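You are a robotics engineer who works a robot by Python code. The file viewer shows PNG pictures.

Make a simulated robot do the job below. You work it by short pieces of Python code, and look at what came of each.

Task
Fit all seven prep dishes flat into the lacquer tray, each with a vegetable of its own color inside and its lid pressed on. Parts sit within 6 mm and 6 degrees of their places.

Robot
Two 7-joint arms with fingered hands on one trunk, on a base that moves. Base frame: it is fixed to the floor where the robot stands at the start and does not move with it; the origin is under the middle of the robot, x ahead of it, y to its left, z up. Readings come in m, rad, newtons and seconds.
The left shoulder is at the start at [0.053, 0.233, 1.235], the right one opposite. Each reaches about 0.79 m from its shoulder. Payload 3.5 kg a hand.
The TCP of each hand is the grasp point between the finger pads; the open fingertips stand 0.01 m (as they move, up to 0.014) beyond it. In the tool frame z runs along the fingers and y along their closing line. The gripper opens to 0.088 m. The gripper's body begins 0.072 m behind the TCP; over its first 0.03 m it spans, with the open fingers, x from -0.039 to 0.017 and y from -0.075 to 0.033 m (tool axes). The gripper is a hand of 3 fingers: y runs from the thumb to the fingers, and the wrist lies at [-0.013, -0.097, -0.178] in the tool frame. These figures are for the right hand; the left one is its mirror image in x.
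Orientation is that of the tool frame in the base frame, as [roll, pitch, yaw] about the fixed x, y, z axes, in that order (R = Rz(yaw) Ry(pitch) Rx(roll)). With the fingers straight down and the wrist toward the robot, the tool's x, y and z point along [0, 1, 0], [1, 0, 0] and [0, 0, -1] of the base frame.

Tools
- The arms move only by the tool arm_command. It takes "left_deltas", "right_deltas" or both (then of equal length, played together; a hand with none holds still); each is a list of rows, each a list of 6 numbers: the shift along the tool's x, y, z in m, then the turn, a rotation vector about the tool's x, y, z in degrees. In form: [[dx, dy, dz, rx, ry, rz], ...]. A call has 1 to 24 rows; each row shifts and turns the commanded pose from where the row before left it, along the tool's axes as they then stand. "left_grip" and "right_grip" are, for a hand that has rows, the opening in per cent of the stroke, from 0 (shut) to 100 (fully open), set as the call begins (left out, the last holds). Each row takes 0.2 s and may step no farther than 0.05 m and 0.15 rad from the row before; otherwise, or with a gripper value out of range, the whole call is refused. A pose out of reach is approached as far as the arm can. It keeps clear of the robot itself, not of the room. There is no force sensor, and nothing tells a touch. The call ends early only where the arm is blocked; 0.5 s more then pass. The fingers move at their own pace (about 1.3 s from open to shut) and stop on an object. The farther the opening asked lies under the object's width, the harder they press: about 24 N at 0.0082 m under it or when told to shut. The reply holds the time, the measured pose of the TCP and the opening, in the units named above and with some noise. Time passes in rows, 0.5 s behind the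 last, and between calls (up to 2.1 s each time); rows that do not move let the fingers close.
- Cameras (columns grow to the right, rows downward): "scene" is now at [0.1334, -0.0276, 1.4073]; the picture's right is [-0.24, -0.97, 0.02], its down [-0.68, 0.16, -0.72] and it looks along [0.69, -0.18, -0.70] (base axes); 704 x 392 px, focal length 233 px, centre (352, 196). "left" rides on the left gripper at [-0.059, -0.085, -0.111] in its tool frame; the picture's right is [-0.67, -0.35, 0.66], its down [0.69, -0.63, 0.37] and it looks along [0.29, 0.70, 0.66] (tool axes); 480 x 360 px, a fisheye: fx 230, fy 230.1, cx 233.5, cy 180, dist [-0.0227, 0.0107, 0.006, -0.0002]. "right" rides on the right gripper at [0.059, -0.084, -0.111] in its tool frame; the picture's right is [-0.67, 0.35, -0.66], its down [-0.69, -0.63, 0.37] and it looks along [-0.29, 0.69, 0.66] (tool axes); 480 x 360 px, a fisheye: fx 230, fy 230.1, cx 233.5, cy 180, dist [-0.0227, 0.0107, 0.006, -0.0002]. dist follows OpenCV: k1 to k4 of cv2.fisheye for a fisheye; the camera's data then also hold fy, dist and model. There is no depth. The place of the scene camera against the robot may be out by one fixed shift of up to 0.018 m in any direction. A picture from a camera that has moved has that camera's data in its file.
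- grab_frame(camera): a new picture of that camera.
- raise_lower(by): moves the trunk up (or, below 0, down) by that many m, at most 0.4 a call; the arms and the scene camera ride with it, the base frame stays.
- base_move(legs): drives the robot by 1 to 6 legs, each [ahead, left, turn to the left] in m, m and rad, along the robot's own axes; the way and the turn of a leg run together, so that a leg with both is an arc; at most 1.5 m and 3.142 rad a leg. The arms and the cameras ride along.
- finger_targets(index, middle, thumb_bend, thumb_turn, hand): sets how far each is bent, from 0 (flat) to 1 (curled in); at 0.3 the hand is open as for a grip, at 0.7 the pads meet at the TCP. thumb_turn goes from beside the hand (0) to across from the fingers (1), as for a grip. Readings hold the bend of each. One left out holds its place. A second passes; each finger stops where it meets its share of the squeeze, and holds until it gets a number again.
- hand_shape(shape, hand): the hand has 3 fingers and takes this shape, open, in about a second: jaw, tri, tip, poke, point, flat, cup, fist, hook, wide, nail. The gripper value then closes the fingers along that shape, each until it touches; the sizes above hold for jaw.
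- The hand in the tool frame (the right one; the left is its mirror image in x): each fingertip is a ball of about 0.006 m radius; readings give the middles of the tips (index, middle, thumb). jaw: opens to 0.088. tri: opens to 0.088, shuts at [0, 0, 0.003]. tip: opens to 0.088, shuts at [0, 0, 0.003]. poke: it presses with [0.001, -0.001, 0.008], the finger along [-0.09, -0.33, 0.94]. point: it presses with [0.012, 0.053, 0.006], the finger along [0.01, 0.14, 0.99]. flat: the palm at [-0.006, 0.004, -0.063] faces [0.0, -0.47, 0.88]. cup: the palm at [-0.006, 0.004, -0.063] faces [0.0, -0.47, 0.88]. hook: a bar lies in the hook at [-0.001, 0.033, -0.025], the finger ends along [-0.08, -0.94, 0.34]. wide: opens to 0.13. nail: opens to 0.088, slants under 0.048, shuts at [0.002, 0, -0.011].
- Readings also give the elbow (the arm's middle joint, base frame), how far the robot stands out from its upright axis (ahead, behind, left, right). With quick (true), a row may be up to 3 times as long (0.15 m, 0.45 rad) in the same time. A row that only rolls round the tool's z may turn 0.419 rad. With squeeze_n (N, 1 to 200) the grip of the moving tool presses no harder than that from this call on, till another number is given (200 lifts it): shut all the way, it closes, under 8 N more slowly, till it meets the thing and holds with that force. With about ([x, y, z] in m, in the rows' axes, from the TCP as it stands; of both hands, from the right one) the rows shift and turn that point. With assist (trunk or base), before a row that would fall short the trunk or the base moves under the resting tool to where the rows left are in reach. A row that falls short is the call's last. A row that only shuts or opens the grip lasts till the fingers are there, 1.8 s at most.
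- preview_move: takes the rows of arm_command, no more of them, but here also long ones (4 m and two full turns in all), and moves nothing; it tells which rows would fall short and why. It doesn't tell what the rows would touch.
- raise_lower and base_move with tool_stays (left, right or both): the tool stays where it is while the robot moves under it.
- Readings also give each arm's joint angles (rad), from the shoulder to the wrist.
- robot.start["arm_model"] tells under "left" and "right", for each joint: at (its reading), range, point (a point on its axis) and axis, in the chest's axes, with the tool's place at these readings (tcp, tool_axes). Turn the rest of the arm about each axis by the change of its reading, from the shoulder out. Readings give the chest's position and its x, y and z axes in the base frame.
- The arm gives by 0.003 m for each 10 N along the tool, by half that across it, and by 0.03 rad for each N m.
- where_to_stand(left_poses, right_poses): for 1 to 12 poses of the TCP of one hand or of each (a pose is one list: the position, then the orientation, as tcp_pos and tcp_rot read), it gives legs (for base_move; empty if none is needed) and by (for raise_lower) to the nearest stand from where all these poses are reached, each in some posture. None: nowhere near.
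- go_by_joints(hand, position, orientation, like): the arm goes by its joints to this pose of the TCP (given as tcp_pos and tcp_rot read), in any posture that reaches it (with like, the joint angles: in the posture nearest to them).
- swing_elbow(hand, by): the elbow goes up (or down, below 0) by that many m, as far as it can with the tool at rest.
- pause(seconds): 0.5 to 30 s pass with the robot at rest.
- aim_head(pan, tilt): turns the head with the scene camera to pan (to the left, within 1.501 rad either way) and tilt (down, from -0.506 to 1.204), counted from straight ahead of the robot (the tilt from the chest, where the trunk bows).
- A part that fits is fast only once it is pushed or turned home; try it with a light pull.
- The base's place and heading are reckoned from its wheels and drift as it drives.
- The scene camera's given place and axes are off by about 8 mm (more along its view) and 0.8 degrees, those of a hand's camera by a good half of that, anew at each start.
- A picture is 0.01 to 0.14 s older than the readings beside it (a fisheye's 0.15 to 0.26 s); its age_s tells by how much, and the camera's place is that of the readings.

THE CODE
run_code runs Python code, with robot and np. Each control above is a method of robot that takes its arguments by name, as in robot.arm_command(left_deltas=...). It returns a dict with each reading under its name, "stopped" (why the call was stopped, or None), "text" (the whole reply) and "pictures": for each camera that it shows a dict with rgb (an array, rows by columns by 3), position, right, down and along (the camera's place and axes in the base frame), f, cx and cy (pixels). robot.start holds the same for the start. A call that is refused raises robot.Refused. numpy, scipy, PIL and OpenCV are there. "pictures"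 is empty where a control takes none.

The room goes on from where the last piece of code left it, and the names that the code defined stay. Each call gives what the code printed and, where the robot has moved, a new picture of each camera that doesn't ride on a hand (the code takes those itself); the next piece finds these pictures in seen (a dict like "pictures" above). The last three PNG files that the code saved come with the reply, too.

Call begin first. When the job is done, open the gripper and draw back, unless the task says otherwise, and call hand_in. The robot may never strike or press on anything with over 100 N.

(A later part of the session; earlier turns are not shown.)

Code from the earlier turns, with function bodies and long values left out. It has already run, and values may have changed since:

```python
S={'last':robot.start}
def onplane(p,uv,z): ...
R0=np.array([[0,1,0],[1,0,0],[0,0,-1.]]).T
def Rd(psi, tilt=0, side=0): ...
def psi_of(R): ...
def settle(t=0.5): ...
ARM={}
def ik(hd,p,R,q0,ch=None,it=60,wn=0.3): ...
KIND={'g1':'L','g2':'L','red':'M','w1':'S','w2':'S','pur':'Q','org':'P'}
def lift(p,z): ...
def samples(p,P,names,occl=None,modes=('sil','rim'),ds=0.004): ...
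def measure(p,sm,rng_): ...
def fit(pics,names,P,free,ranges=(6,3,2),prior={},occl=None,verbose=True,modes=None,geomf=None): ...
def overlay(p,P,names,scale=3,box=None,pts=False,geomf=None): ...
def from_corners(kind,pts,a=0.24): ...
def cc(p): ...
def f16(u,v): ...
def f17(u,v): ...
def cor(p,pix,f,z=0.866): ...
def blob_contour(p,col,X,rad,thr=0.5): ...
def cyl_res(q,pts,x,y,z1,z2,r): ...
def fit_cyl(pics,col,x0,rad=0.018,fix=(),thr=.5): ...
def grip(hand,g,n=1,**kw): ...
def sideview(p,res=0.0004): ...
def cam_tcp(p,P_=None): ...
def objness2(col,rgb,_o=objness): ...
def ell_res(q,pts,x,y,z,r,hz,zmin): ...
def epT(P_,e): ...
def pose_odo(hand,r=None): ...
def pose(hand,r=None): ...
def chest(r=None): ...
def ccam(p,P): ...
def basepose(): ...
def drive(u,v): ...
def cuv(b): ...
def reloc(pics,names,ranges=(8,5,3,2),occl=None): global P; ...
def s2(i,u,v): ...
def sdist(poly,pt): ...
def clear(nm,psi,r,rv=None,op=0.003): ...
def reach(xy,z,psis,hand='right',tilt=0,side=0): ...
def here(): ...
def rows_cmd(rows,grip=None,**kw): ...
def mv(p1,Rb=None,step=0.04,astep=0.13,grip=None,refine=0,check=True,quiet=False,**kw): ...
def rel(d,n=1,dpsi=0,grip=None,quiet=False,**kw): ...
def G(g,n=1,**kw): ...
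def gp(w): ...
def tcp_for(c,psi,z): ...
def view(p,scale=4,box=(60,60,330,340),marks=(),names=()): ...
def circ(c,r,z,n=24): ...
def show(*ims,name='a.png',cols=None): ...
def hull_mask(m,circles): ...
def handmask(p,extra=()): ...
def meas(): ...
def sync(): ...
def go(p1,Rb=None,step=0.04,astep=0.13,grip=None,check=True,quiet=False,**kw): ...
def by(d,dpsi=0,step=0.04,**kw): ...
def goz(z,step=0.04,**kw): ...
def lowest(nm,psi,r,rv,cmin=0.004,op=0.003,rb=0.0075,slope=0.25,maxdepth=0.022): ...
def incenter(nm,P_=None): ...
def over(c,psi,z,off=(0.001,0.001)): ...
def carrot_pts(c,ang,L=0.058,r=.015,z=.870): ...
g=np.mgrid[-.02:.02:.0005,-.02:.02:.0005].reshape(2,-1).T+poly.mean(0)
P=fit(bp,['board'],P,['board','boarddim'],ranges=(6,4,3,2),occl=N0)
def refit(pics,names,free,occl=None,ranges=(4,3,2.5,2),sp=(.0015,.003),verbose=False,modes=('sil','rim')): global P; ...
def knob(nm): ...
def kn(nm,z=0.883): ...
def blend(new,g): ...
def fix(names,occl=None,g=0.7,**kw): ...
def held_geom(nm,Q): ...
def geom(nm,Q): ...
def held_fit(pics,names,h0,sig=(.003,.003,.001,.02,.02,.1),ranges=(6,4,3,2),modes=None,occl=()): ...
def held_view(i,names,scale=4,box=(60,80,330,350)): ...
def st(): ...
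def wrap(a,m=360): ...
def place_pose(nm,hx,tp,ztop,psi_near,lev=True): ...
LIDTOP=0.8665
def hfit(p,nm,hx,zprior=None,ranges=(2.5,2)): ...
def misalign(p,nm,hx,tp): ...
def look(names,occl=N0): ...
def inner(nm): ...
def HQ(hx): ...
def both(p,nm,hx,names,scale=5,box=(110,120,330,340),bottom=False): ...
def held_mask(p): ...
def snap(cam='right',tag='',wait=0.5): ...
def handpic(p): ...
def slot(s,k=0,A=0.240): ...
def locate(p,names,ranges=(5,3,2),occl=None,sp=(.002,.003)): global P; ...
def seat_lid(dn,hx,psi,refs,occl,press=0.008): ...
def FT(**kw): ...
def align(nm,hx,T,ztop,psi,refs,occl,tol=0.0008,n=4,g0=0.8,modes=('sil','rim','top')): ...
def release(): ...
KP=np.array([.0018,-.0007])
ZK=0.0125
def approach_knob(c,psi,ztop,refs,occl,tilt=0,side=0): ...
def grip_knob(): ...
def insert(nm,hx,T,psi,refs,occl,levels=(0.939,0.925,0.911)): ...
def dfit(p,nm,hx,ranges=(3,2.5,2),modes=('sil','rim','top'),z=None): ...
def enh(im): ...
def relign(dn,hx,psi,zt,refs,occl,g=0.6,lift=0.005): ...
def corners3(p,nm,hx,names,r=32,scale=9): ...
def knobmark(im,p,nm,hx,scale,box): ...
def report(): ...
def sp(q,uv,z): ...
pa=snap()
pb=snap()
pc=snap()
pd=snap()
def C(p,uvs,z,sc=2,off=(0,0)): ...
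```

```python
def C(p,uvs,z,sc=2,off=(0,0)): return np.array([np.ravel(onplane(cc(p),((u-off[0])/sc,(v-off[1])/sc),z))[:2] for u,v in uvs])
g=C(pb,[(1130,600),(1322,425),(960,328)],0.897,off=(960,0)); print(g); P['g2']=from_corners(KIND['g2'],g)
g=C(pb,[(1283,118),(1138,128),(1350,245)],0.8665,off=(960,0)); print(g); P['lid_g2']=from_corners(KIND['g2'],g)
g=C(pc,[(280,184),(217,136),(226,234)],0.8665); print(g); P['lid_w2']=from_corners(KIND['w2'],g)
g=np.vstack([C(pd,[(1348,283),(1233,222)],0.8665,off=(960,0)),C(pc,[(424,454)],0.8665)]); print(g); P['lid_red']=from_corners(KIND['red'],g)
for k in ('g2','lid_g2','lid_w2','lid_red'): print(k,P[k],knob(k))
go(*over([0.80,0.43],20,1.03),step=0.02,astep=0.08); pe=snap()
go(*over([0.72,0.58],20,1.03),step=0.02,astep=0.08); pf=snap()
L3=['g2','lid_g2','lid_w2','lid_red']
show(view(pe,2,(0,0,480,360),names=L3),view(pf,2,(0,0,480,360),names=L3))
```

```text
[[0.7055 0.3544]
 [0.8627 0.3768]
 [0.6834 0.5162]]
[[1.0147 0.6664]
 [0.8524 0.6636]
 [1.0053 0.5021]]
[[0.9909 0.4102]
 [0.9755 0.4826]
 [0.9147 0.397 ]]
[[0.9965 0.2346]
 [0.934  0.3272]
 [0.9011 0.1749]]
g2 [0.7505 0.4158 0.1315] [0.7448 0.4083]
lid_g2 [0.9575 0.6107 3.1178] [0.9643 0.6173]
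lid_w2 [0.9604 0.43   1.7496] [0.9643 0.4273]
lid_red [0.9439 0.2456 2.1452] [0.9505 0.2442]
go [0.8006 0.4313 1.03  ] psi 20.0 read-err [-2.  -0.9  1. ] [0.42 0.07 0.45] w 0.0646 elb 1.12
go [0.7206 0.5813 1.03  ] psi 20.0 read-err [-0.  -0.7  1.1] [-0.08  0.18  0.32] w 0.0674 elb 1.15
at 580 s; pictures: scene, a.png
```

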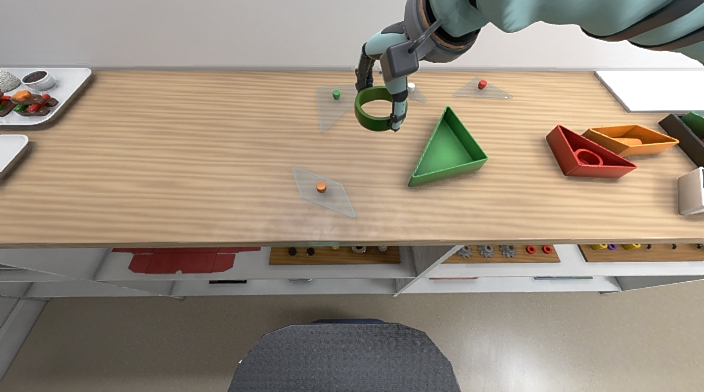

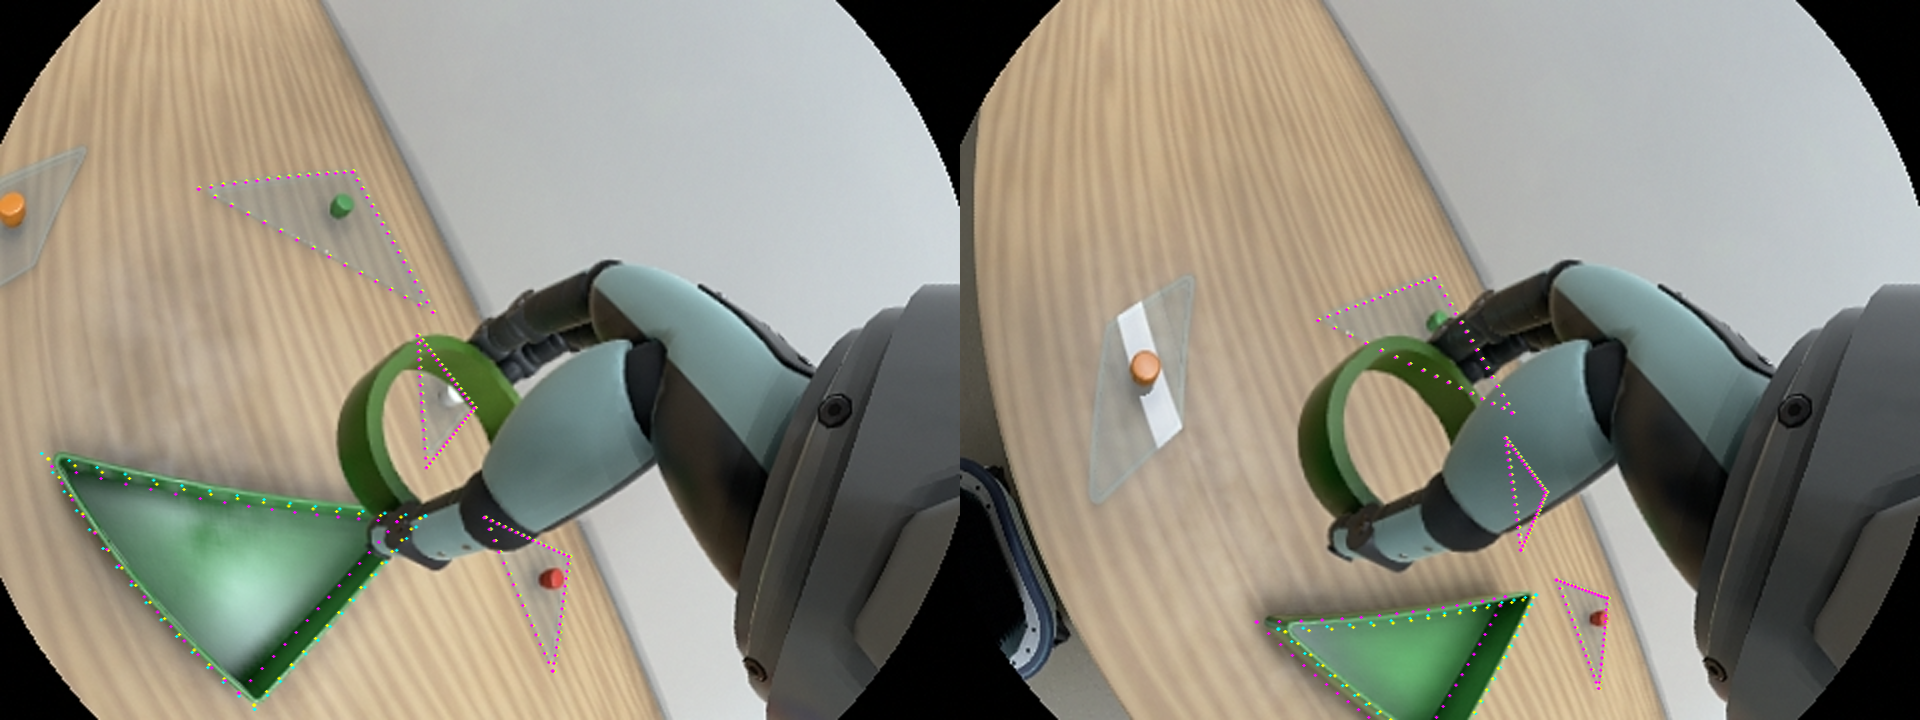

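```python
g=C(pf,[(1182,430),(1195,272),(1103,326),(1090,510)],0.8665,off=(960,0)); print(g); P['lid_org']=from_corners(KIND['org'],g)
OCL=['g2','red','org']; PS=[pa,pb,pc,pd,pe,pf]
refit(PS,['g2','red','org'],['g2'],occl=OCL,ranges=(6,4,3,2))
refit(PS,['g2','red','org','lid_g2','lid_w2','lid_red','lid_org'],['g2','lid_g2','lid_w2','lid_red','lid_org'],occl=OCL,ranges=(3,2.5,2),modes=('sil','rim','grad'))
L4=L3+['lid_org']
for psi in (-60,-50,-37,-25): print(psi,clear('g2',psi,0.0345,0.038))
print(knob('g2'),reach(knob('g2'),0.885,[-60,-50,-37,-25]))
show(view(pe,2,(0,0,480,360),names=L4),view(pf,2,(0,0,480,360),names=L4))
```

```text
[[0.7099 0.6387]
 [0.7707 0.7351]
 [0.692  0.7199]
 [0.6343 0.6244]]
g2 [0.7524 0.4168 0.1328] moved [1.8 1. ] 0.1 deg sd [0.5 0.4 2. ]
n [318, 170, 230, 281, 150, 185] med [0.28, 0.13, 0.29, 0.12, 0.11, 0.25]
g2 [0.7528 0.4162 0.1316] moved [ 0.4 -0.7] -0.1 deg sd [0.4 0.4 1.9]
lid_g2 [0.9558 0.609  3.1234] moved [-1.6 -1.7] 0.3 deg sd [0.7 0.6 2.8]
lid_w2 [0.9592 0.4327 1.7537] moved [-1.2  2.7] 0.2 deg sd [0.6 0.6 6.5]
lid_red [0.9412 0.25   2.153 ] moved [-2.7  4.4] 0.4 deg sd [0.5 0.6 5.3]
lid_org [0.704  0.6761 1.0012] moved [ 2.3 -3.5] -0.1 deg sd [0.7 0.6 3.2]
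n [510, 500, 531, 591, 505, 516] med [0.22, 0.23, 0.25, 0.37, 0.21, 0.18]
-60 (np.float64(0.0038690360751820543), array([0.7424, 0.4165]))
-50 (np.float64(0.00457711504079552), array([0.7434, 0.4149]))
-37 (np.float64(0.00603044895498437), array([0.7453, 0.4116]))
-25 (np.float64(0.006003510429216201), array([0.7504, 0.4077]))
[0.747  0.4086] -60:! -50:2.1/1.14 -37:2.2/1.10 -25:2.2/1.09
at 580 s; pictures: a.png
```

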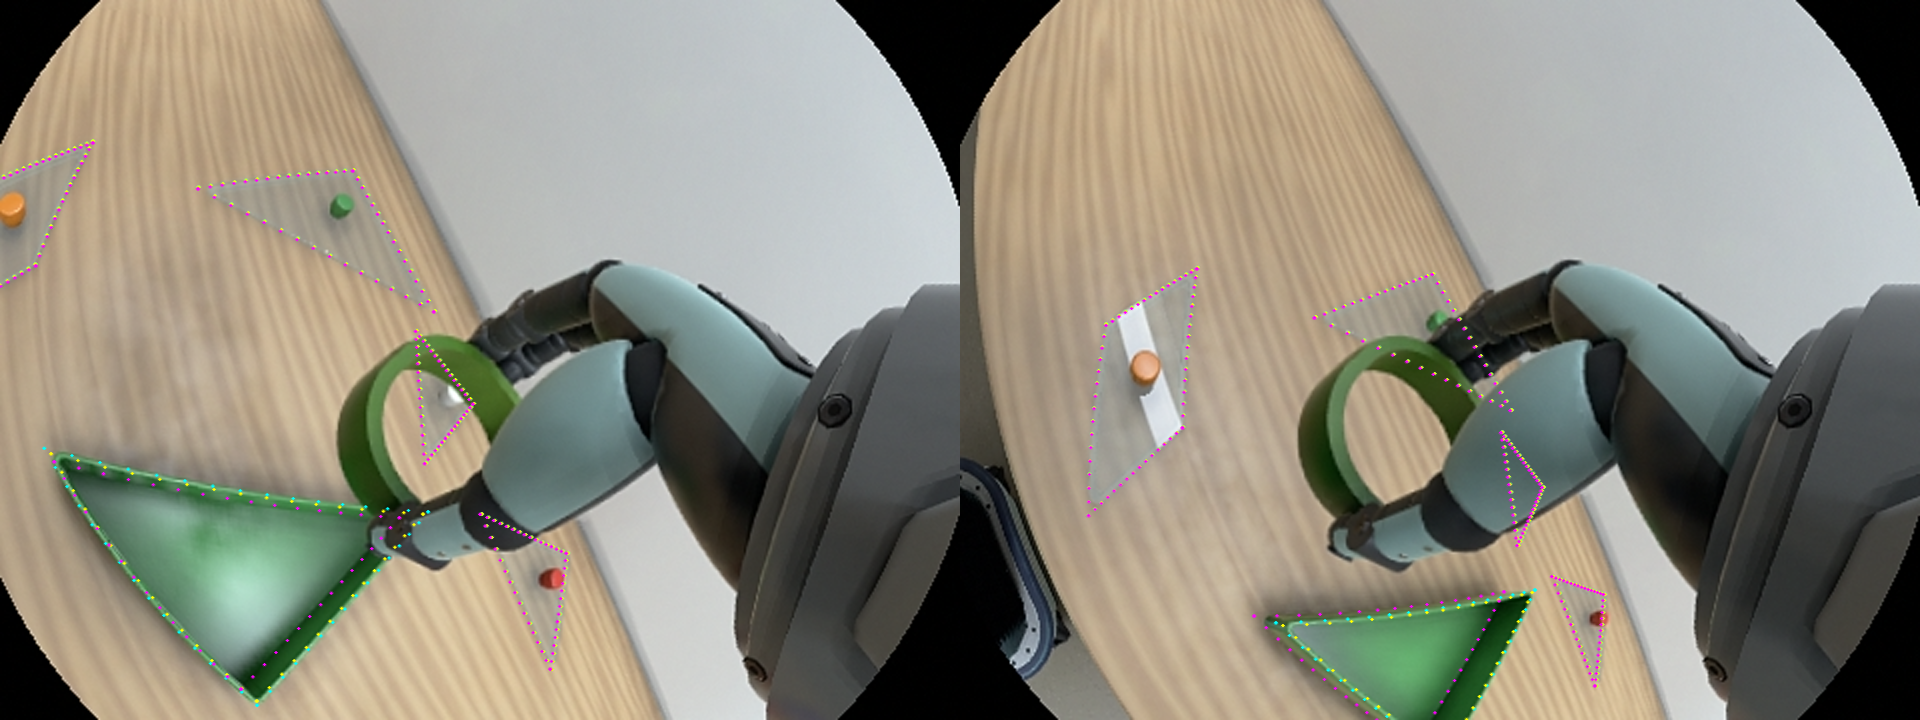

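```python
psi=-30; m,cg=clear('g2',psi,0.0345,0.038); print(m,cg)
def overring(c,psi,z,o=(0.0,0.0012)): R=Rd(psi); return np.r_[c,z]-R@[o[0],o[1],0],R
go(*overring(cg,psi,0.97),step=0.02,astep=0.08); RG=['g2','lid_w2','lid_g2','lid_red','red']
p=fix(RG,occl=OCL,g=0.8)
go(*overring(cg,psi,0.925),step=0.01,quiet=True); p=fix(RG,occl=OCL,g=0.6); st()
t,R=p['vis']; c0=(t+R@[0,0.0012,0])
show(view(p,4,(20,60,360,360),names=['g2'],marks=[circ(c0[:2],.0345,t[2]+0.0065),circ(c0[:2],.0345,t[2]-0.0155)]))
```

```text
0.006370939972137551 [0.7483 0.4089]
go [0.7472 0.4095 0.97  ] psi -30.0 read-err [-1.2  1.8  1.2] [-0.13 -0.28  0.05] w 0.0673 elb 1.16
vis [0.7459 0.4099 0.9696] psi -30.03 corr [ 0.6 -1.7 -1.8] [ 0.02  0.21 -0.07] vs est [-0.7 -0.5 -1. ] n 521 med 0.30
vis [0.7463 0.4087 0.9254] psi -30.05 corr [-0.6 -0.4 -0.5] [ 0.13  0.05 -0.05] vs est [-0.9 -0.8  0.4] n 451 med 0.39
t 585.3 w 0.0663 [0.39, 0.39, 0.42, 0.99] [[5.0, 39.3, 4.3], [-9.5, 41.1, 3.2], [1.0, -36.9, 2.4]]
at 585 s; pictures: scene, a.png
```

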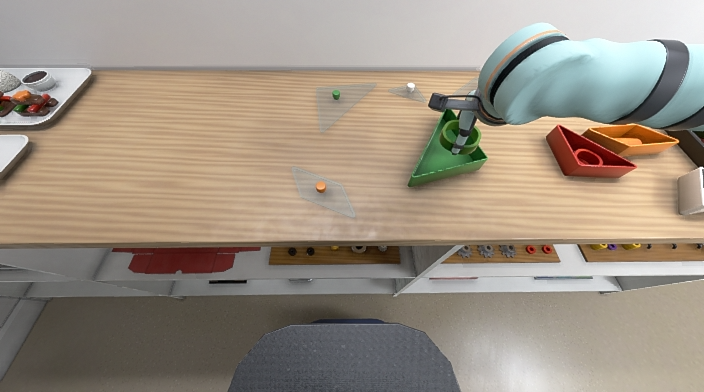

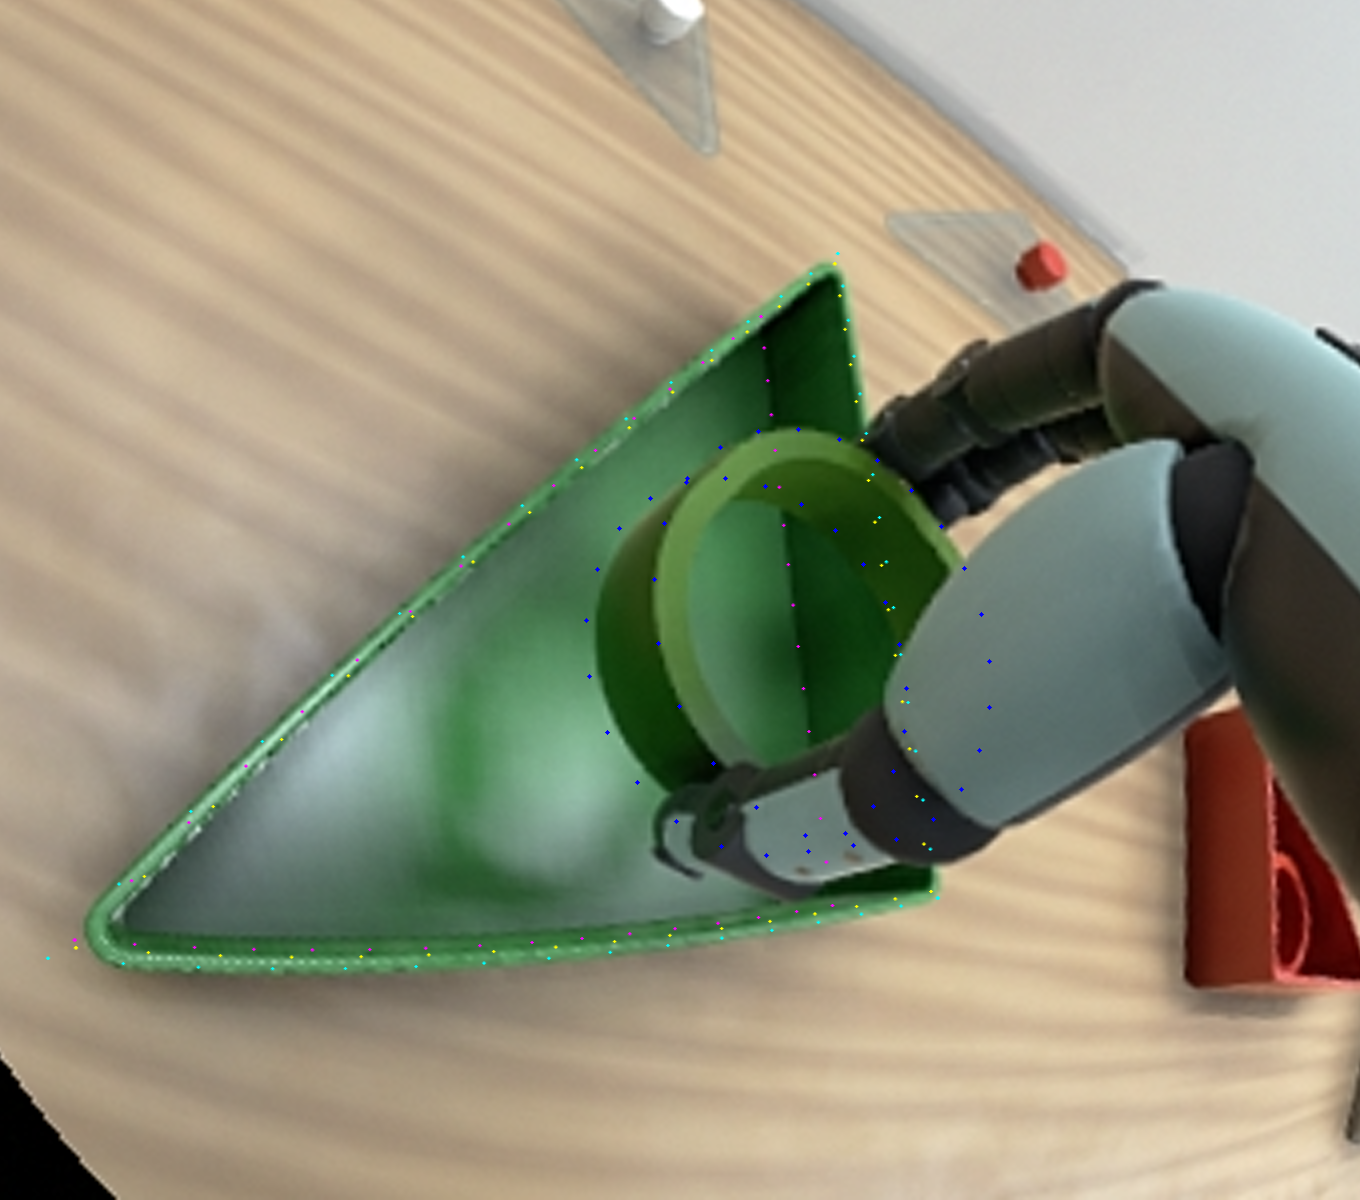

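```python
go(*overring(cg,psi,0.905),step=0.006,quiet=True); p=fix(RG,occl=OCL,g=0.5)
go(*overring(cg,psi,0.8825),step=0.005,quiet=True); p1=look(RG,OCL)
G(gp(0.076),2); settle(0.5); p2=snap(); S['extra']=()
goz(0.92,step=0.008,quiet=True); goz(1.0,quiet=True); p3=fix(RG,occl=OCL,g=0.6)
show(*[view(q,2,(20,60,340,360),names=['g2']) for q in (p1,p2,p3)])
```

```text
vis [0.7481 0.4079 0.9048] psi -30.05 corr [ 0.2 -0.3 -0.2] [ 0.18  0.12 -0.06] vs est [ 0.8 -1.6 -0.2] n 400 med 0.42
vis [0.747  0.4087 0.8819] psi -30.07 corr [ 0.8 -2.1 -0.7] [ 0.08  0.07 -0.02] vs est [-0.2 -0.8 -0.6] n 301 med 0.65
   cmd z 0.8825  give -0.6 mm
grip 86.36363636363636 w 0.0745 [0.36, 0.35, 0.37, 0.98] [[0.0048, 0.0433, 0.003], [-0.0091, 0.0447, 0.0026], [-0.0003, -0.0452, 0.002]]
vis [0.7472 0.4096 0.9994] psi -30.03 corr [ 1.5 -2.1 -0.4] [-0.03  0.15 -0.05] vs est [-0.4 -0.7 -0.8] n 551 med 0.25
at 594 s; pictures: scene, a.png
```

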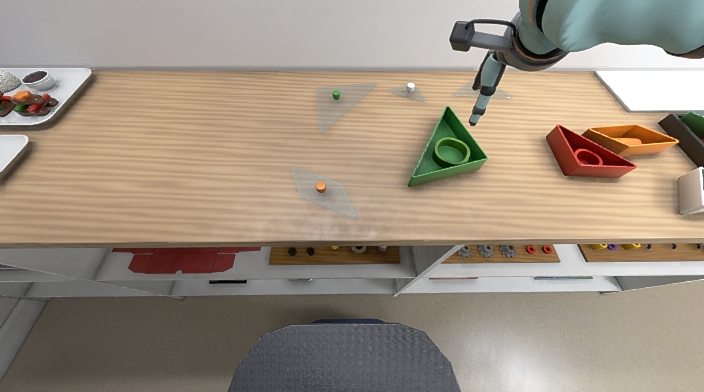

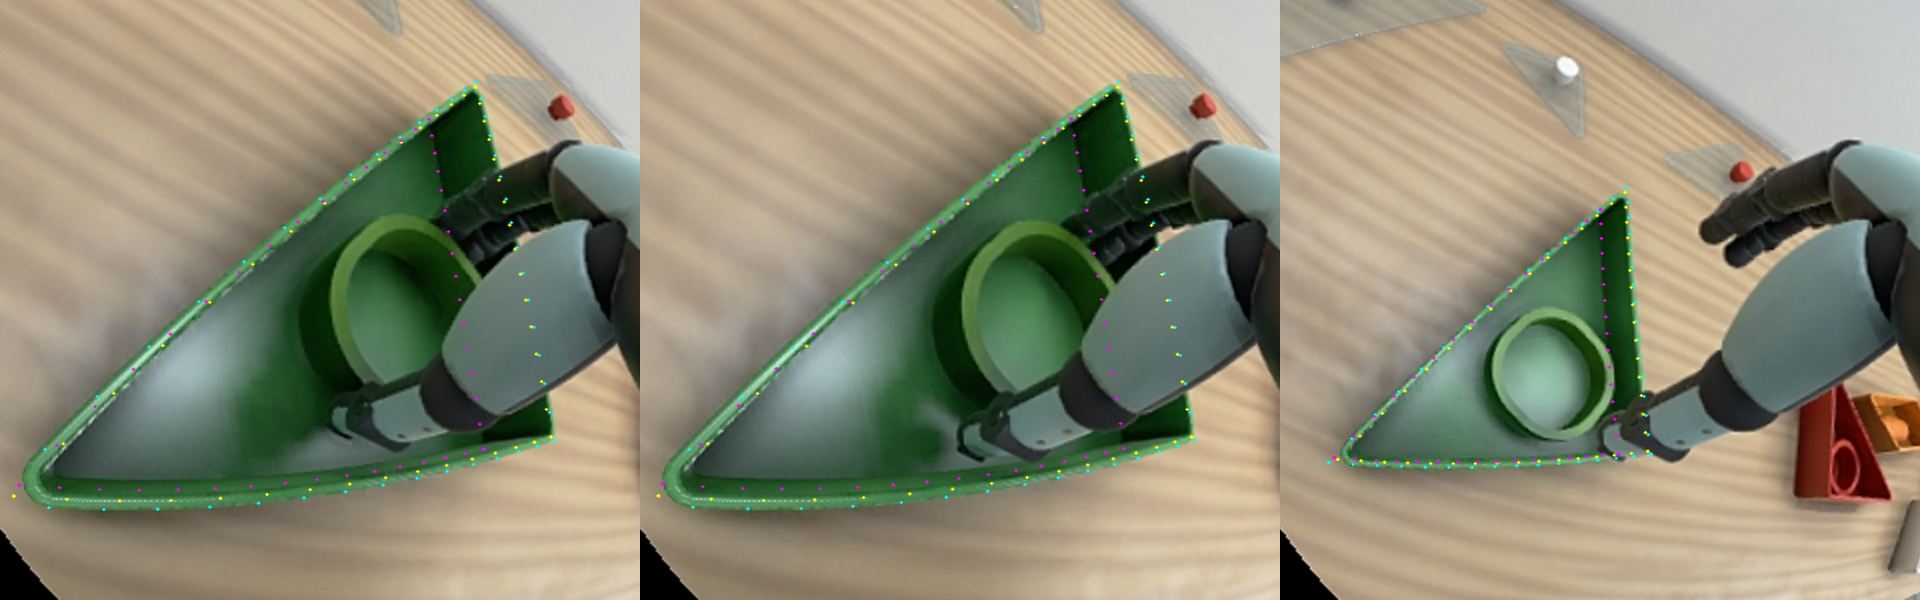

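```python
refit([p3,pe,pf,pb],RG+['org'],['g2'],occl=OCL)
def chain(xy,z,psis,q0=None,ch=None,tilt=0):
    q=np.array(S['last']['right_joint angles']) if q0 is None else q0; o=[]
    for psi in psis:
        q2,e,m,el=ik('right',np.r_[xy,z],Rd(psi,tilt),q,ch=ch,it=40)
        good=e<.001 and m>.05
        o.append('%d:%s'%(psi,'%.1f/%.2f/%.1f'%(q2[3],el[2],m) if good else '!'))
        if good: q=q2
    return ' '.join(o)
for nm,z in (('lid_g2',0.879),('g2',0.912)):
    print(nm,knob(nm)); print('  ',chain(knob(nm),z,range(0,181,15))); print('  ',chain(knob(nm),z,range(0,-121,-15)))
print(ARM['right']['lo'],ARM['right']['hi'],S['last']['right_joint angles'])
```

```text
g2 [0.7529 0.4173 0.1307] moved [0.2 1.1] -0.1 deg sd [0.3 0.3 1.6]
n [629, 441, 387, 452] med [0.28, 0.21, 0.33, 0.34]
lid_g2 [0.9627 0.6156]
   0:0.9/1.06/0.7 15:0.9/1.05/0.7 30:0.8/1.04/0.7 45:0.7/1.05/0.6 60:! 75:! 90:! 105:! 120:! 135:! 150:! 165:! 180:!
   0:0.9/1.06/0.7 -15:0.8/1.06/0.6 -30:0.7/1.06/0.5 -45:! -60:! -75:! -90:! -105:! -120:!
g2 [0.7471 0.4097]
   0:2.2/1.09/0.3 15:2.1/1.08/0.4 30:2.1/1.07/0.5 45:2.0/1.06/0.6 60:1.8/1.04/0.7 75:1.7/1.03/0.6 90:1.6/1.02/0.4 105:1.5/1.03/0.3 120:1.4/1.05/0.1 135:! 150:! 165:! 180:!
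   0:2.2/1.09/0.3 -15:2.2/1.08/0.3 -30:2.2/1.09/0.3 -45:2.1/1.14/0.4 -60:2.1/1.20/0.1 -75:! -90:! -105:! -120:!
[-1.1519 -0.4014 -2.5656  0.0349 -2.8623 -2.8623 -3.002 ] [2.9671 2.5656 2.5656 2.5133 2.8623 2.8623 3.002 ] [1.667, 1.299, -1.182, 2.171, 1.806, -1.97, 2.26]
at 594 s; pictures: none, as the robot has not moved
```

```python
print(chain([0.84,0.60],0.879,range(0,106,15))); print(chain([0.84,0.60],0.879,range(0,-61,-15)))
RL=['lid_g2','g2','lid_w2','lid_org','lid_red']
go(*over(knob('lid_g2'),-20,0.96),grip=gp(0.036)); p=fix(RL,occl=OCL,g=0.8)
refit([p,p3,pe,pb],RL,['lid_g2','lid_w2'],occl=OCL,ranges=(3,2.5,2),modes=('sil','rim','grad'))
RL1=['lid_g2','lid_w2']
p=approach_knob(knob('lid_g2'),-20,LIDTOP,RL1,OCL)
def kinH(p,c,z): t,R=cam_tcp(p); v=(R@R0.T).T@(np.r_[c,z]-t); print('knob in H',(v*1000).round(1)); return v
kinH(p,knob('lid_g2'),LIDTOP)
show(view(p,4,(20,40,340,360),marks=[circ(knob('lid_g2'),.009,LIDTOP+.017)],names=RL1))
```

```text
0:1.7/1.05/0.8 15:1.7/1.04/0.8 30:1.7/1.03/0.8 45:1.6/1.03/0.9 60:1.5/1.02/1.0 75:1.3/1.02/0.9 90:1.2/1.01/0.8 105:1.0/1.02/0.6
0:1.7/1.05/0.8 -15:1.7/1.05/0.9 -30:1.6/1.07/0.6 -45:1.5/1.13/0.3 -60:1.3/1.19/0.2
go [0.964  0.6162 0.96  ] psi -20.0 read-err [1.7 1.5 0.9] [ 0.05  0.21 -0.07] w 0.0364 elb 1.12
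vis [0.9637 0.6134 0.958 ] psi -20.01 corr [-2.7 -3.8 -2.7] [-0.1   0.1   0.05] vs est [-1.1 -3.6 -2.4] n 353 med 0.14
lid_g2 [0.9553 0.6091 3.1243] moved [-0.5  0.1] 0.1 deg sd [0.4 0.3 2.2]
lid_w2 [0.9587 0.4332 1.7584] moved [-0.4  0.5] 0.3 deg sd [0.5 0.6 8.9]
n [354, 450, 504, 500] med [0.13, 0.25, 0.26, 0.28]
vis [0.9587 0.6164 0.9112] psi -20.01 corr [-2.9 -3.1 -1.4] [-0.13  0.09  0.01] vs est [-2.  -0.7  2.2] n 193 med 0.19
vis [0.9601 0.6166 0.8967] psi -20.03 corr [-3.  -2.7 -1.3] [-0.15  0.13  0.12] vs est [-0.6 -0.5  0.7] n 193 med 0.27
vis [0.9611 0.6175 0.8791] psi -20.02 corr [-2.5 -2.9 -2.1] [-0.16  0.11  0.06] vs est [0.3 0.4 0.1] n 176 med 0.36
knob in H [  1.6  -1.4 -12.6]
at 601 s; pictures: scene, a.png
```

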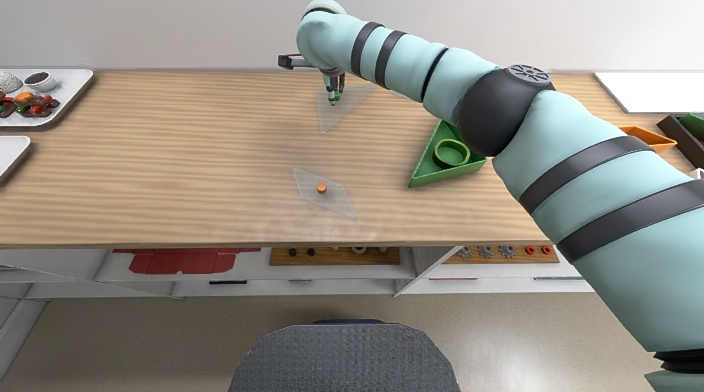

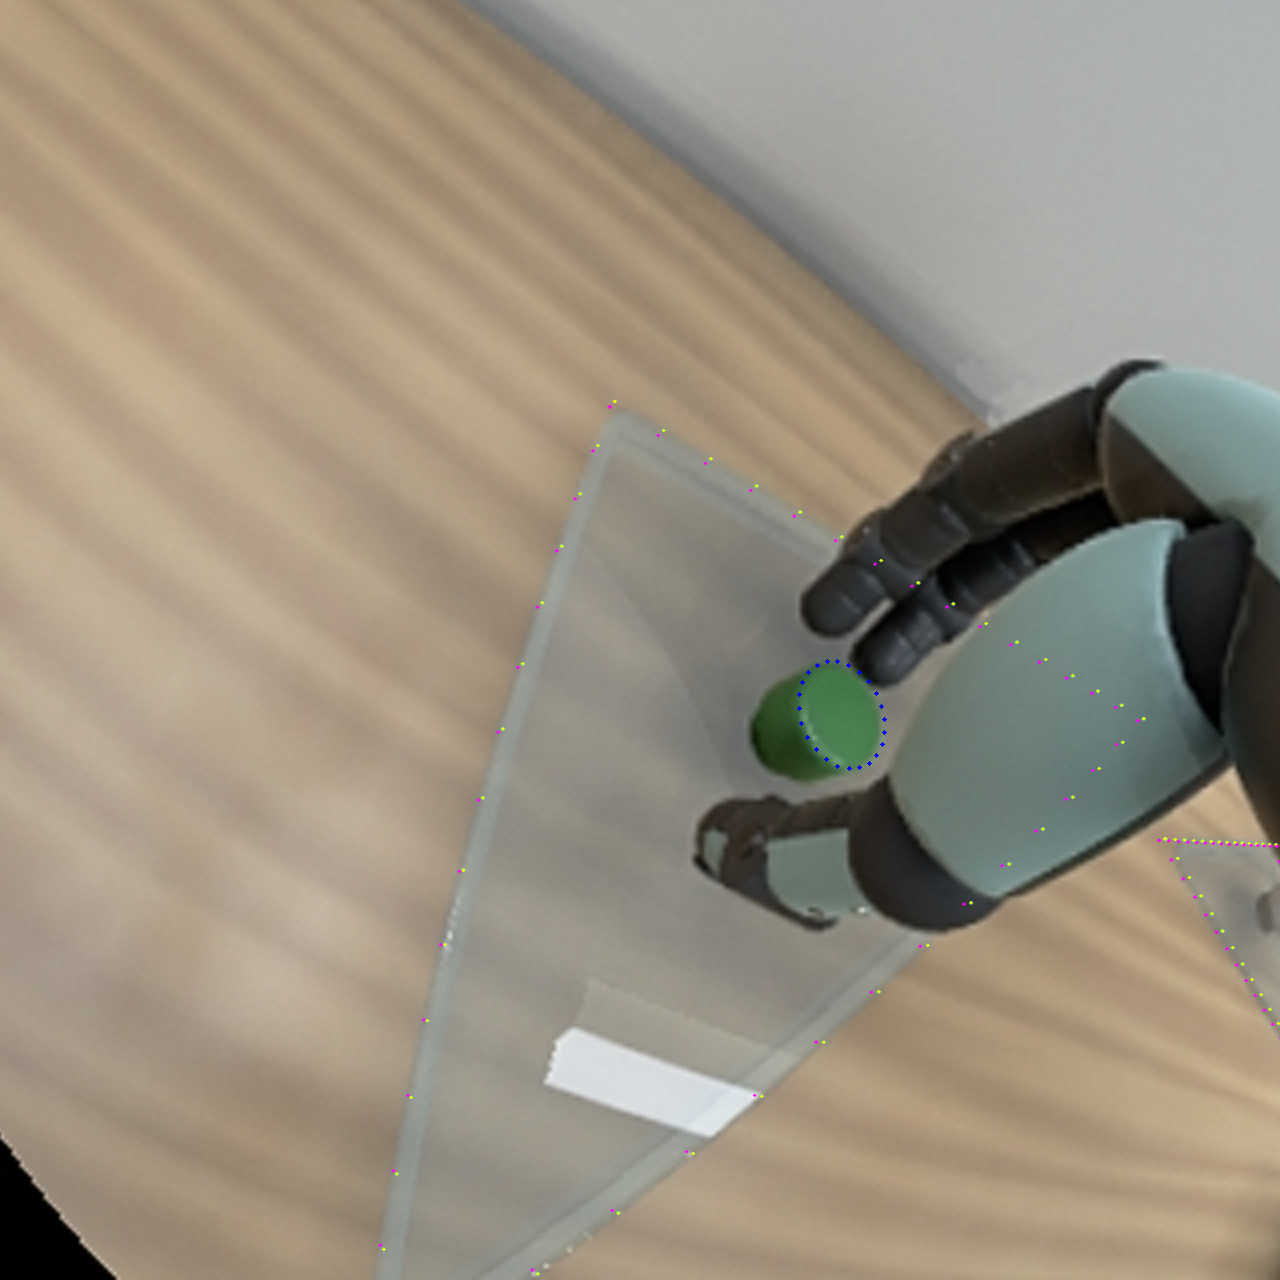

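```python
grip_knob()
hx=np.array([*KP,-ZK,0,0,P['lid_g2'][2]-np.radians(-20)])
by([0,0,0.008],step=0.003,quiet=True); p=snap(); hx=held_fit([p],['lid_g2'],hx,(0.001,0.001,0.0006,0.04,0.04,0.05),ranges=(6,4,2.5,2),modes=('grad',))
goz(0.945,step=0.012,quiet=True)
go(*over([0.85,0.61],-10,0.945),step=0.02,astep=0.08); go(*over([0.84,0.60],85,0.945),step=0.02,astep=0.09)
SD=(0.001,0.001,0.0006,0.04,0.04,0.05)
p=fix(['g2','lid_org'],occl=OCL,g=0.7); hx=held_fit([p],['lid_g2'],hx,SD,ranges=(4,2.5,2),modes=('grad',)); st()
show(both(p,'lid_g2',hx,['g2','lid_org'],3,(0,0,480,360)))
```

```text
t 602.3 w 0.0237 [0.6, 0.6, 0.56, 1.0] [[5.1, 18.1, 3.0], [-9.7, 16.7, 3.0], [-0.1, -22.3, 2.6]]
t 603.6 w 0.0104 [0.63, 0.62, 0.68, 1.0] [[5.5, 14.3, 3.4], [-10.3, 14.2, 4.1], [1.1, -11.2, 2.9]]
t 604.1 w 0.0094 [0.61, 0.62, 0.68, 1.0] [[5.3, 14.2, 5.5], [-10.2, 14.9, 4.4], [0.2, -9.9, 2.4]]
held xyz [  1.9  -1.2 -13. ] tilt [1.43 1.76] theta 197.77 sd [0.74 0.29 0.33] [0.83 1.19 0.4 ] n [119] med [0.29]
go [0.8512 0.6108 0.945 ] psi -10.0 read-err [ 2.5  0.3 -0.5] [ 0.34 -0.29 -0.12] w 0.0094 elb 1.11
go [0.8391 0.6011 0.945 ] psi 85.0 read-err [1.8 2.2 0.3] [ 0.14 -0.37 -0.11] w 0.01 elb 1.06
vis [0.8412 0.6025 0.944 ] psi 84.78 corr [-0.8 -0.2 -1.3] [-0.08  0.05 -0.04] vs est [ 1.2  0.3 -1.1] n 126 med 0.11
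held xyz [  3.1  -0.9 -13.1] tilt [9.27 0.86] theta 201.26 sd [0.78 0.31 0.27] [0.7  1.09 0.49] n [118] med [0.15]
t 613.5 w 0.01 [0.6, 0.59, 0.71, 1.0] [[5.2, 16.6, 4.3], [-9.6, 16.7, 5.0], [-1.3, -7.0, 3.5]]
at 613 s; pictures: scene, a.png
```

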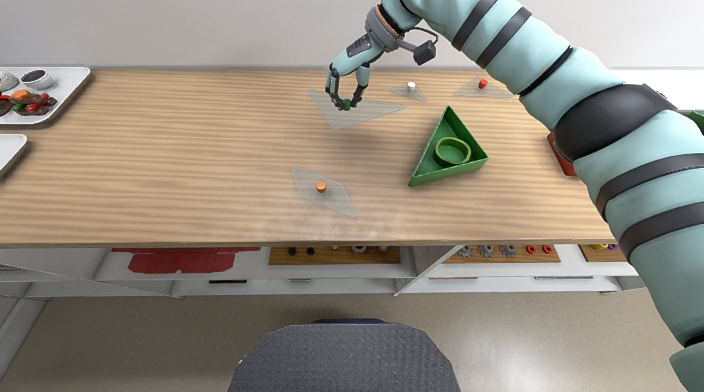

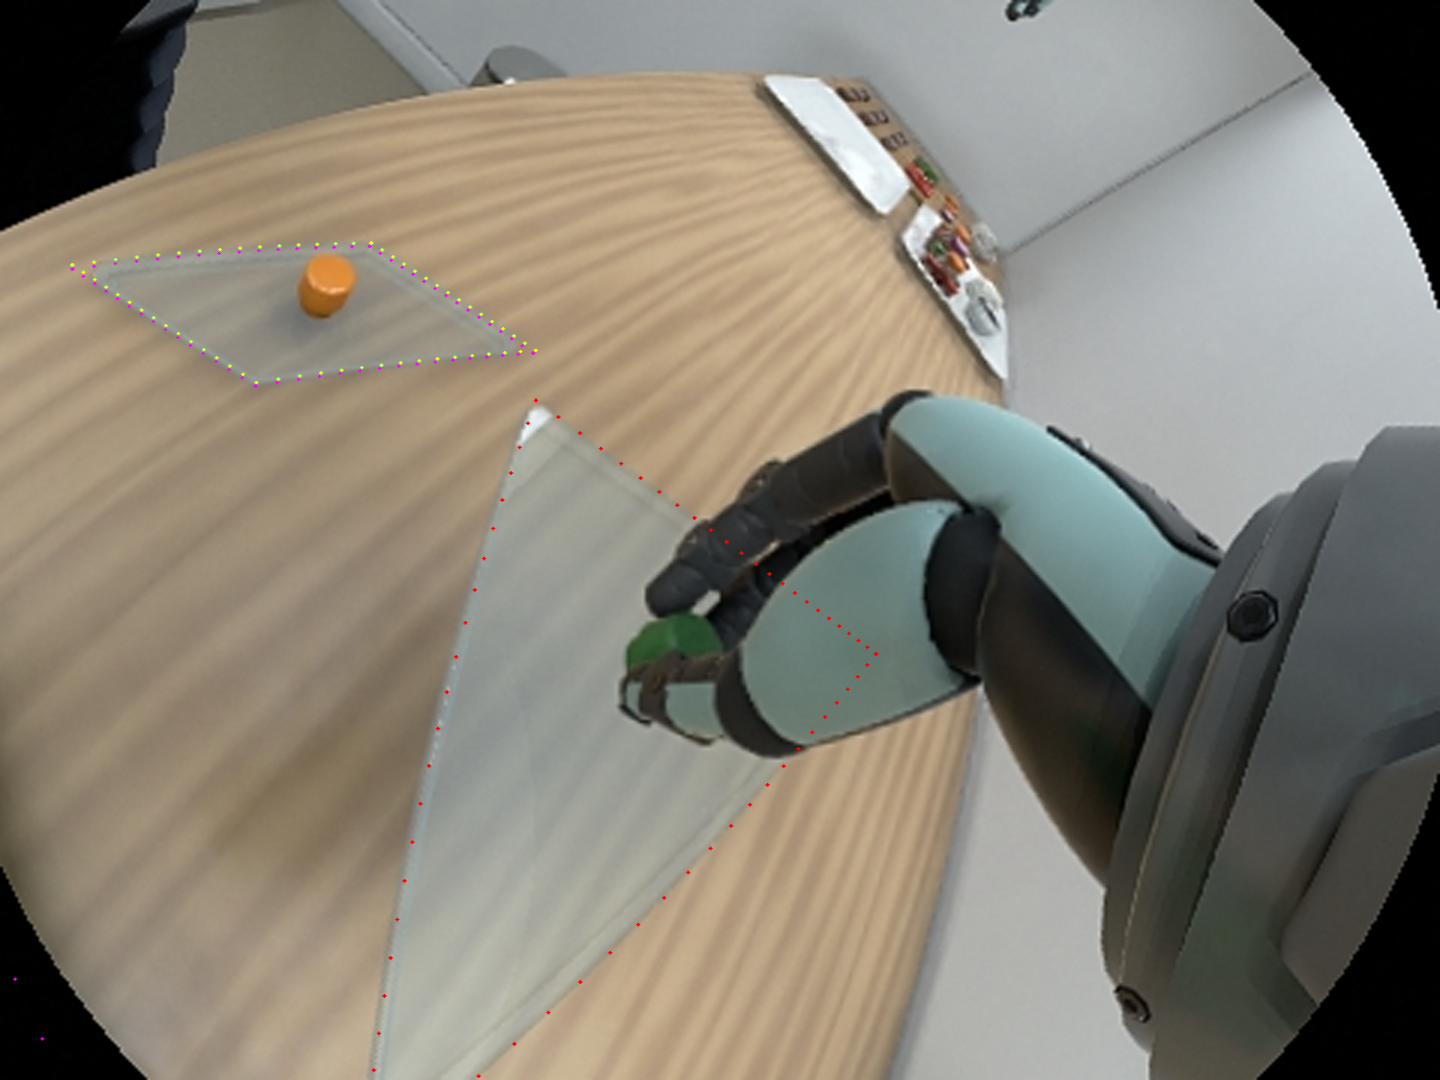

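```python
goz(0.90,step=0.01,quiet=True); p=fix(['g2','lid_org'],occl=OCL,g=0.5)
goz(0.8800,step=0.003,quiet=True); p=look(['g2','lid_org'],OCL); h=hx.copy(); h[3:5]=0; hx=held_fit([p],['lid_g2'],h,SD,ranges=(5,3,2),modes=('grad',)); st()
a=both(p,'lid_g2',hx,['g2','lid_org'],2,(0,0,480,360))
def held_pose(p,nm,hx):
    t,R=p['vis']; RH=R@R0.T; k=t+RH@hx[:3]; th=np.radians(psi_of(R))+hx[5]; Z=dict(P); Z[nm]=np.array([0,0,th]); return np.r_[k[:2]-incenter(nm,Z),th]
P['lid_g2']=held_pose(p,'lid_g2',hx); print(P['lid_g2'])
release(); goz(0.95,quiet=True); p=fix(['g2','lid_org'],occl=OCL,g=0.5)
refit([p],RL,['lid_g2'],occl=OCL,ranges=(4,3,2),modes=('sil','rim','grad'))
show(a,view(p,2,(0,0,480,360),names=RL))
```

```text
vis [0.8411 0.6033 0.8992] psi 84.80 corr [-0.5 -0.7 -2.6] [-0.1   0.   -0.01] vs est [ 0.3  0.9 -0.8] n 126 med 0.08
vis [0.8406 0.6042 0.8799] psi 84.72 corr [-0.9 -0.2 -3.5] [-0.17  0.04 -0.06] vs est [-0.4  1.4 -0.1] n 126 med 0.12
   cmd z 0.8800  give -0.1 mm
held xyz [  3.6  -1.9 -13.4] tilt [1.34 0.44] theta 202.34 sd [0.77 0.33 0.27] [0.92 1.14 0.43] n [115] med [0.1]
t 617.6 w 0.0098 [0.6, 0.59, 0.71, 1.0] [[4.8, 15.7, 4.7], [-9.6, 16.7, 5.0], [-1.2, -8.1, 3.2]]
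[0.8513 0.6033 5.0102]
t 618.8 w 0.0274 [0.6, 0.59, 0.56, 1.0] [[5.1, 16.8, 4.2], [-8.7, 17.9, 3.3], [-2.9, -25.0, 3.1]]
t 619.6 w 0.0342 [0.55, 0.55, 0.55, 1.0] [[4.8, 21.8, 4.5], [-9.4, 23.0, 2.8], [-3.9, -25.7, 2.0]]
vis [0.8422 0.6032 0.9491] psi 84.81 corr [-1.  -1.5 -2. ] [-0.13  0.06 -0.04] vs est [ 1.2  0.4 -0.9] n 126 med 0.10
lid_g2 [0.852  0.6021 5.0229] moved [ 0.7 -1.1] 0.7 deg sd [0.4 0.5 3.4]
n [281] med [0.09]
at 622 s; pictures: scene, a.png
```

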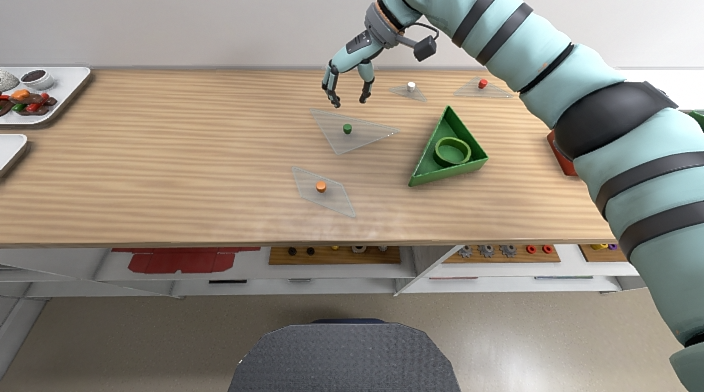

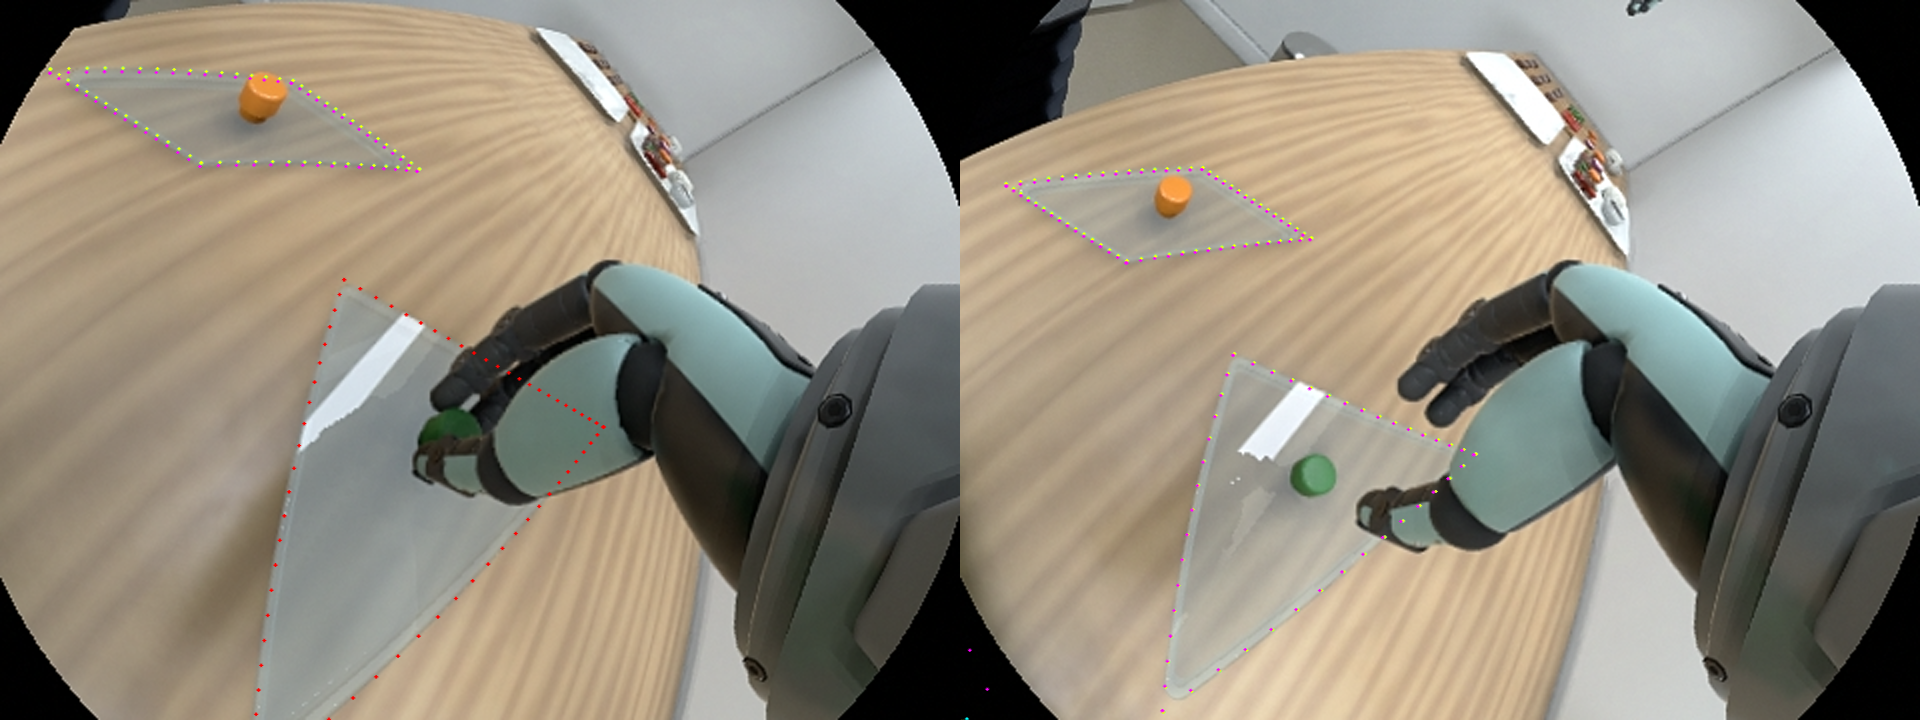

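```python
def pick_lid(ln,psi,refs,occl,refs1=None):
    go(*over(knob(ln),psi,0.95),grip=gp(0.036)); p=fix(refs,occl=occl,g=0.8)
    refit([p],refs,[ln],occl=occl,ranges=(3,2.5,2),modes=('sil','rim','grad'))
    p=approach_knob(knob(ln),psi,LIDTOP,refs1 or refs,occl); v=kinH(p,knob(ln),LIDTOP)
    return p,v
psi=np.degrees(P['lid_g2'][2])-360+45; print(psi)
p,v=pick_lid('lid_g2',psi,RL,OCL,['lid_g2','lid_w2','g2'])
a=view(p,3,(20,40,340,360),marks=[circ(knob('lid_g2'),.009,LIDTOP+.017)],names=RL1)
assert abs(v[0]-KP[0])<0.002 and abs(v[1]-KP[1])<0.0015 and abs(v[2]+ZK)<0.0015
grip_knob(); hx=np.array([*KP,-ZK,0,0,np.radians(-45)])
p=snap(); hx=held_fit([p],['lid_g2'],hx,SD,ranges=(4,2.5,2),modes=('grad',))
by([0,0,0.008],step=0.003,quiet=True); p=snap(); hx=held_fit([p],['lid_g2'],hx,SD,ranges=(5,3,2),modes=('grad',))
goz(0.95,step=0.012,quiet=True); p=snap(); hx=held_fit([p],['lid_g2'],hx,SD,ranges=(4,2.5,2),modes=('grad',)); st()
show(a,both(p,'lid_g2',hx,[],3,(60,40,380,360)))
```

```text
-27.210231074393107
go [0.8449 0.6069 0.95  ] psi -27.2 read-err [-1.5  1.4  1.2] [0.   0.19 0.01] w 0.036 elb 1.14
vis [0.8428 0.6049 0.9489] psi -27.05 corr [-0.5 -3.6 -2.1] [-0.08 -0.   -0.01] vs est [-1.3 -2.7 -1.7] n 341 med 0.14
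lid_g2 [0.8525 0.6028 5.0213] moved [0.5 0.6] -0.1 deg sd [0.4 0.5 3.5]
n [339] med [0.15]
vis [0.8437 0.6098 0.9082] psi -27.08 corr [-0.4 -1.5 -1.6] [-0.09  0.05 -0.08] vs est [ 0.9  1.2 -0.8] n 264 med 0.18
vis [0.8436 0.6071 0.8954] psi -27.48 corr [-0.1 -3.8 -0.4] [-0.18  0.06 -0.07] vs est [ 0.9 -1.6 -0.6] n 216 med 0.27
vis [0.8435 0.6083 0.8799] psi -27.41 corr [-0.2 -1.2 -1.3] [-0.12  0.08  0.06] vs est [ 0.7 -0.3  0.9] n 216 med 0.22
knob in H [  1.1  -0.8 -13.4]
t 632.5 w 0.0233 [0.6, 0.6, 0.55, 1.0] [[5.0, 16.6, 3.1], [-9.2, 17.2, 3.2], [0.3, -20.9, 2.1]]
t 633.8 w 0.0107 [0.61, 0.62, 0.69, 1.0] [[5.0, 14.3, 4.5], [-9.1, 14.7, 4.2], [1.2, -9.8, 2.8]]
t 634.3 w 0.0099 [0.62, 0.62, 0.69, 1.0] [[3.9, 14.7, 3.0], [-9.9, 14.1, 4.4], [0.0, -9.8, 3.0]]
held xyz [  2.6  -0.6 -12.4] tilt [-0.4   0.73] theta -46.10 sd [0.2  0.36 0.48] [0.36 0.64 0.18] n [158] med [0.17]
held xyz [  2.7  -0.4 -12.5] tilt [0.86 1.13] theta -47.29 sd [0.19 0.35 0.47] [0.34 0.61 0.17] n [158] med [0.12]
held xyz [  2.7  -0.4 -12.5] tilt [0.95 1.25] theta -47.37 sd [0.2  0.35 0.48] [0.36 0.6  0.18] n [158] med [0.14]
t 638.4 w 0.0099 [0.62, 0.62, 0.69, 1.0] [[3.9, 14.7, 3.0], [-10.8, 14.7, 3.9], [0.0, -9.8, 3.0]]
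at 638 s; pictures: scene, a.png
```

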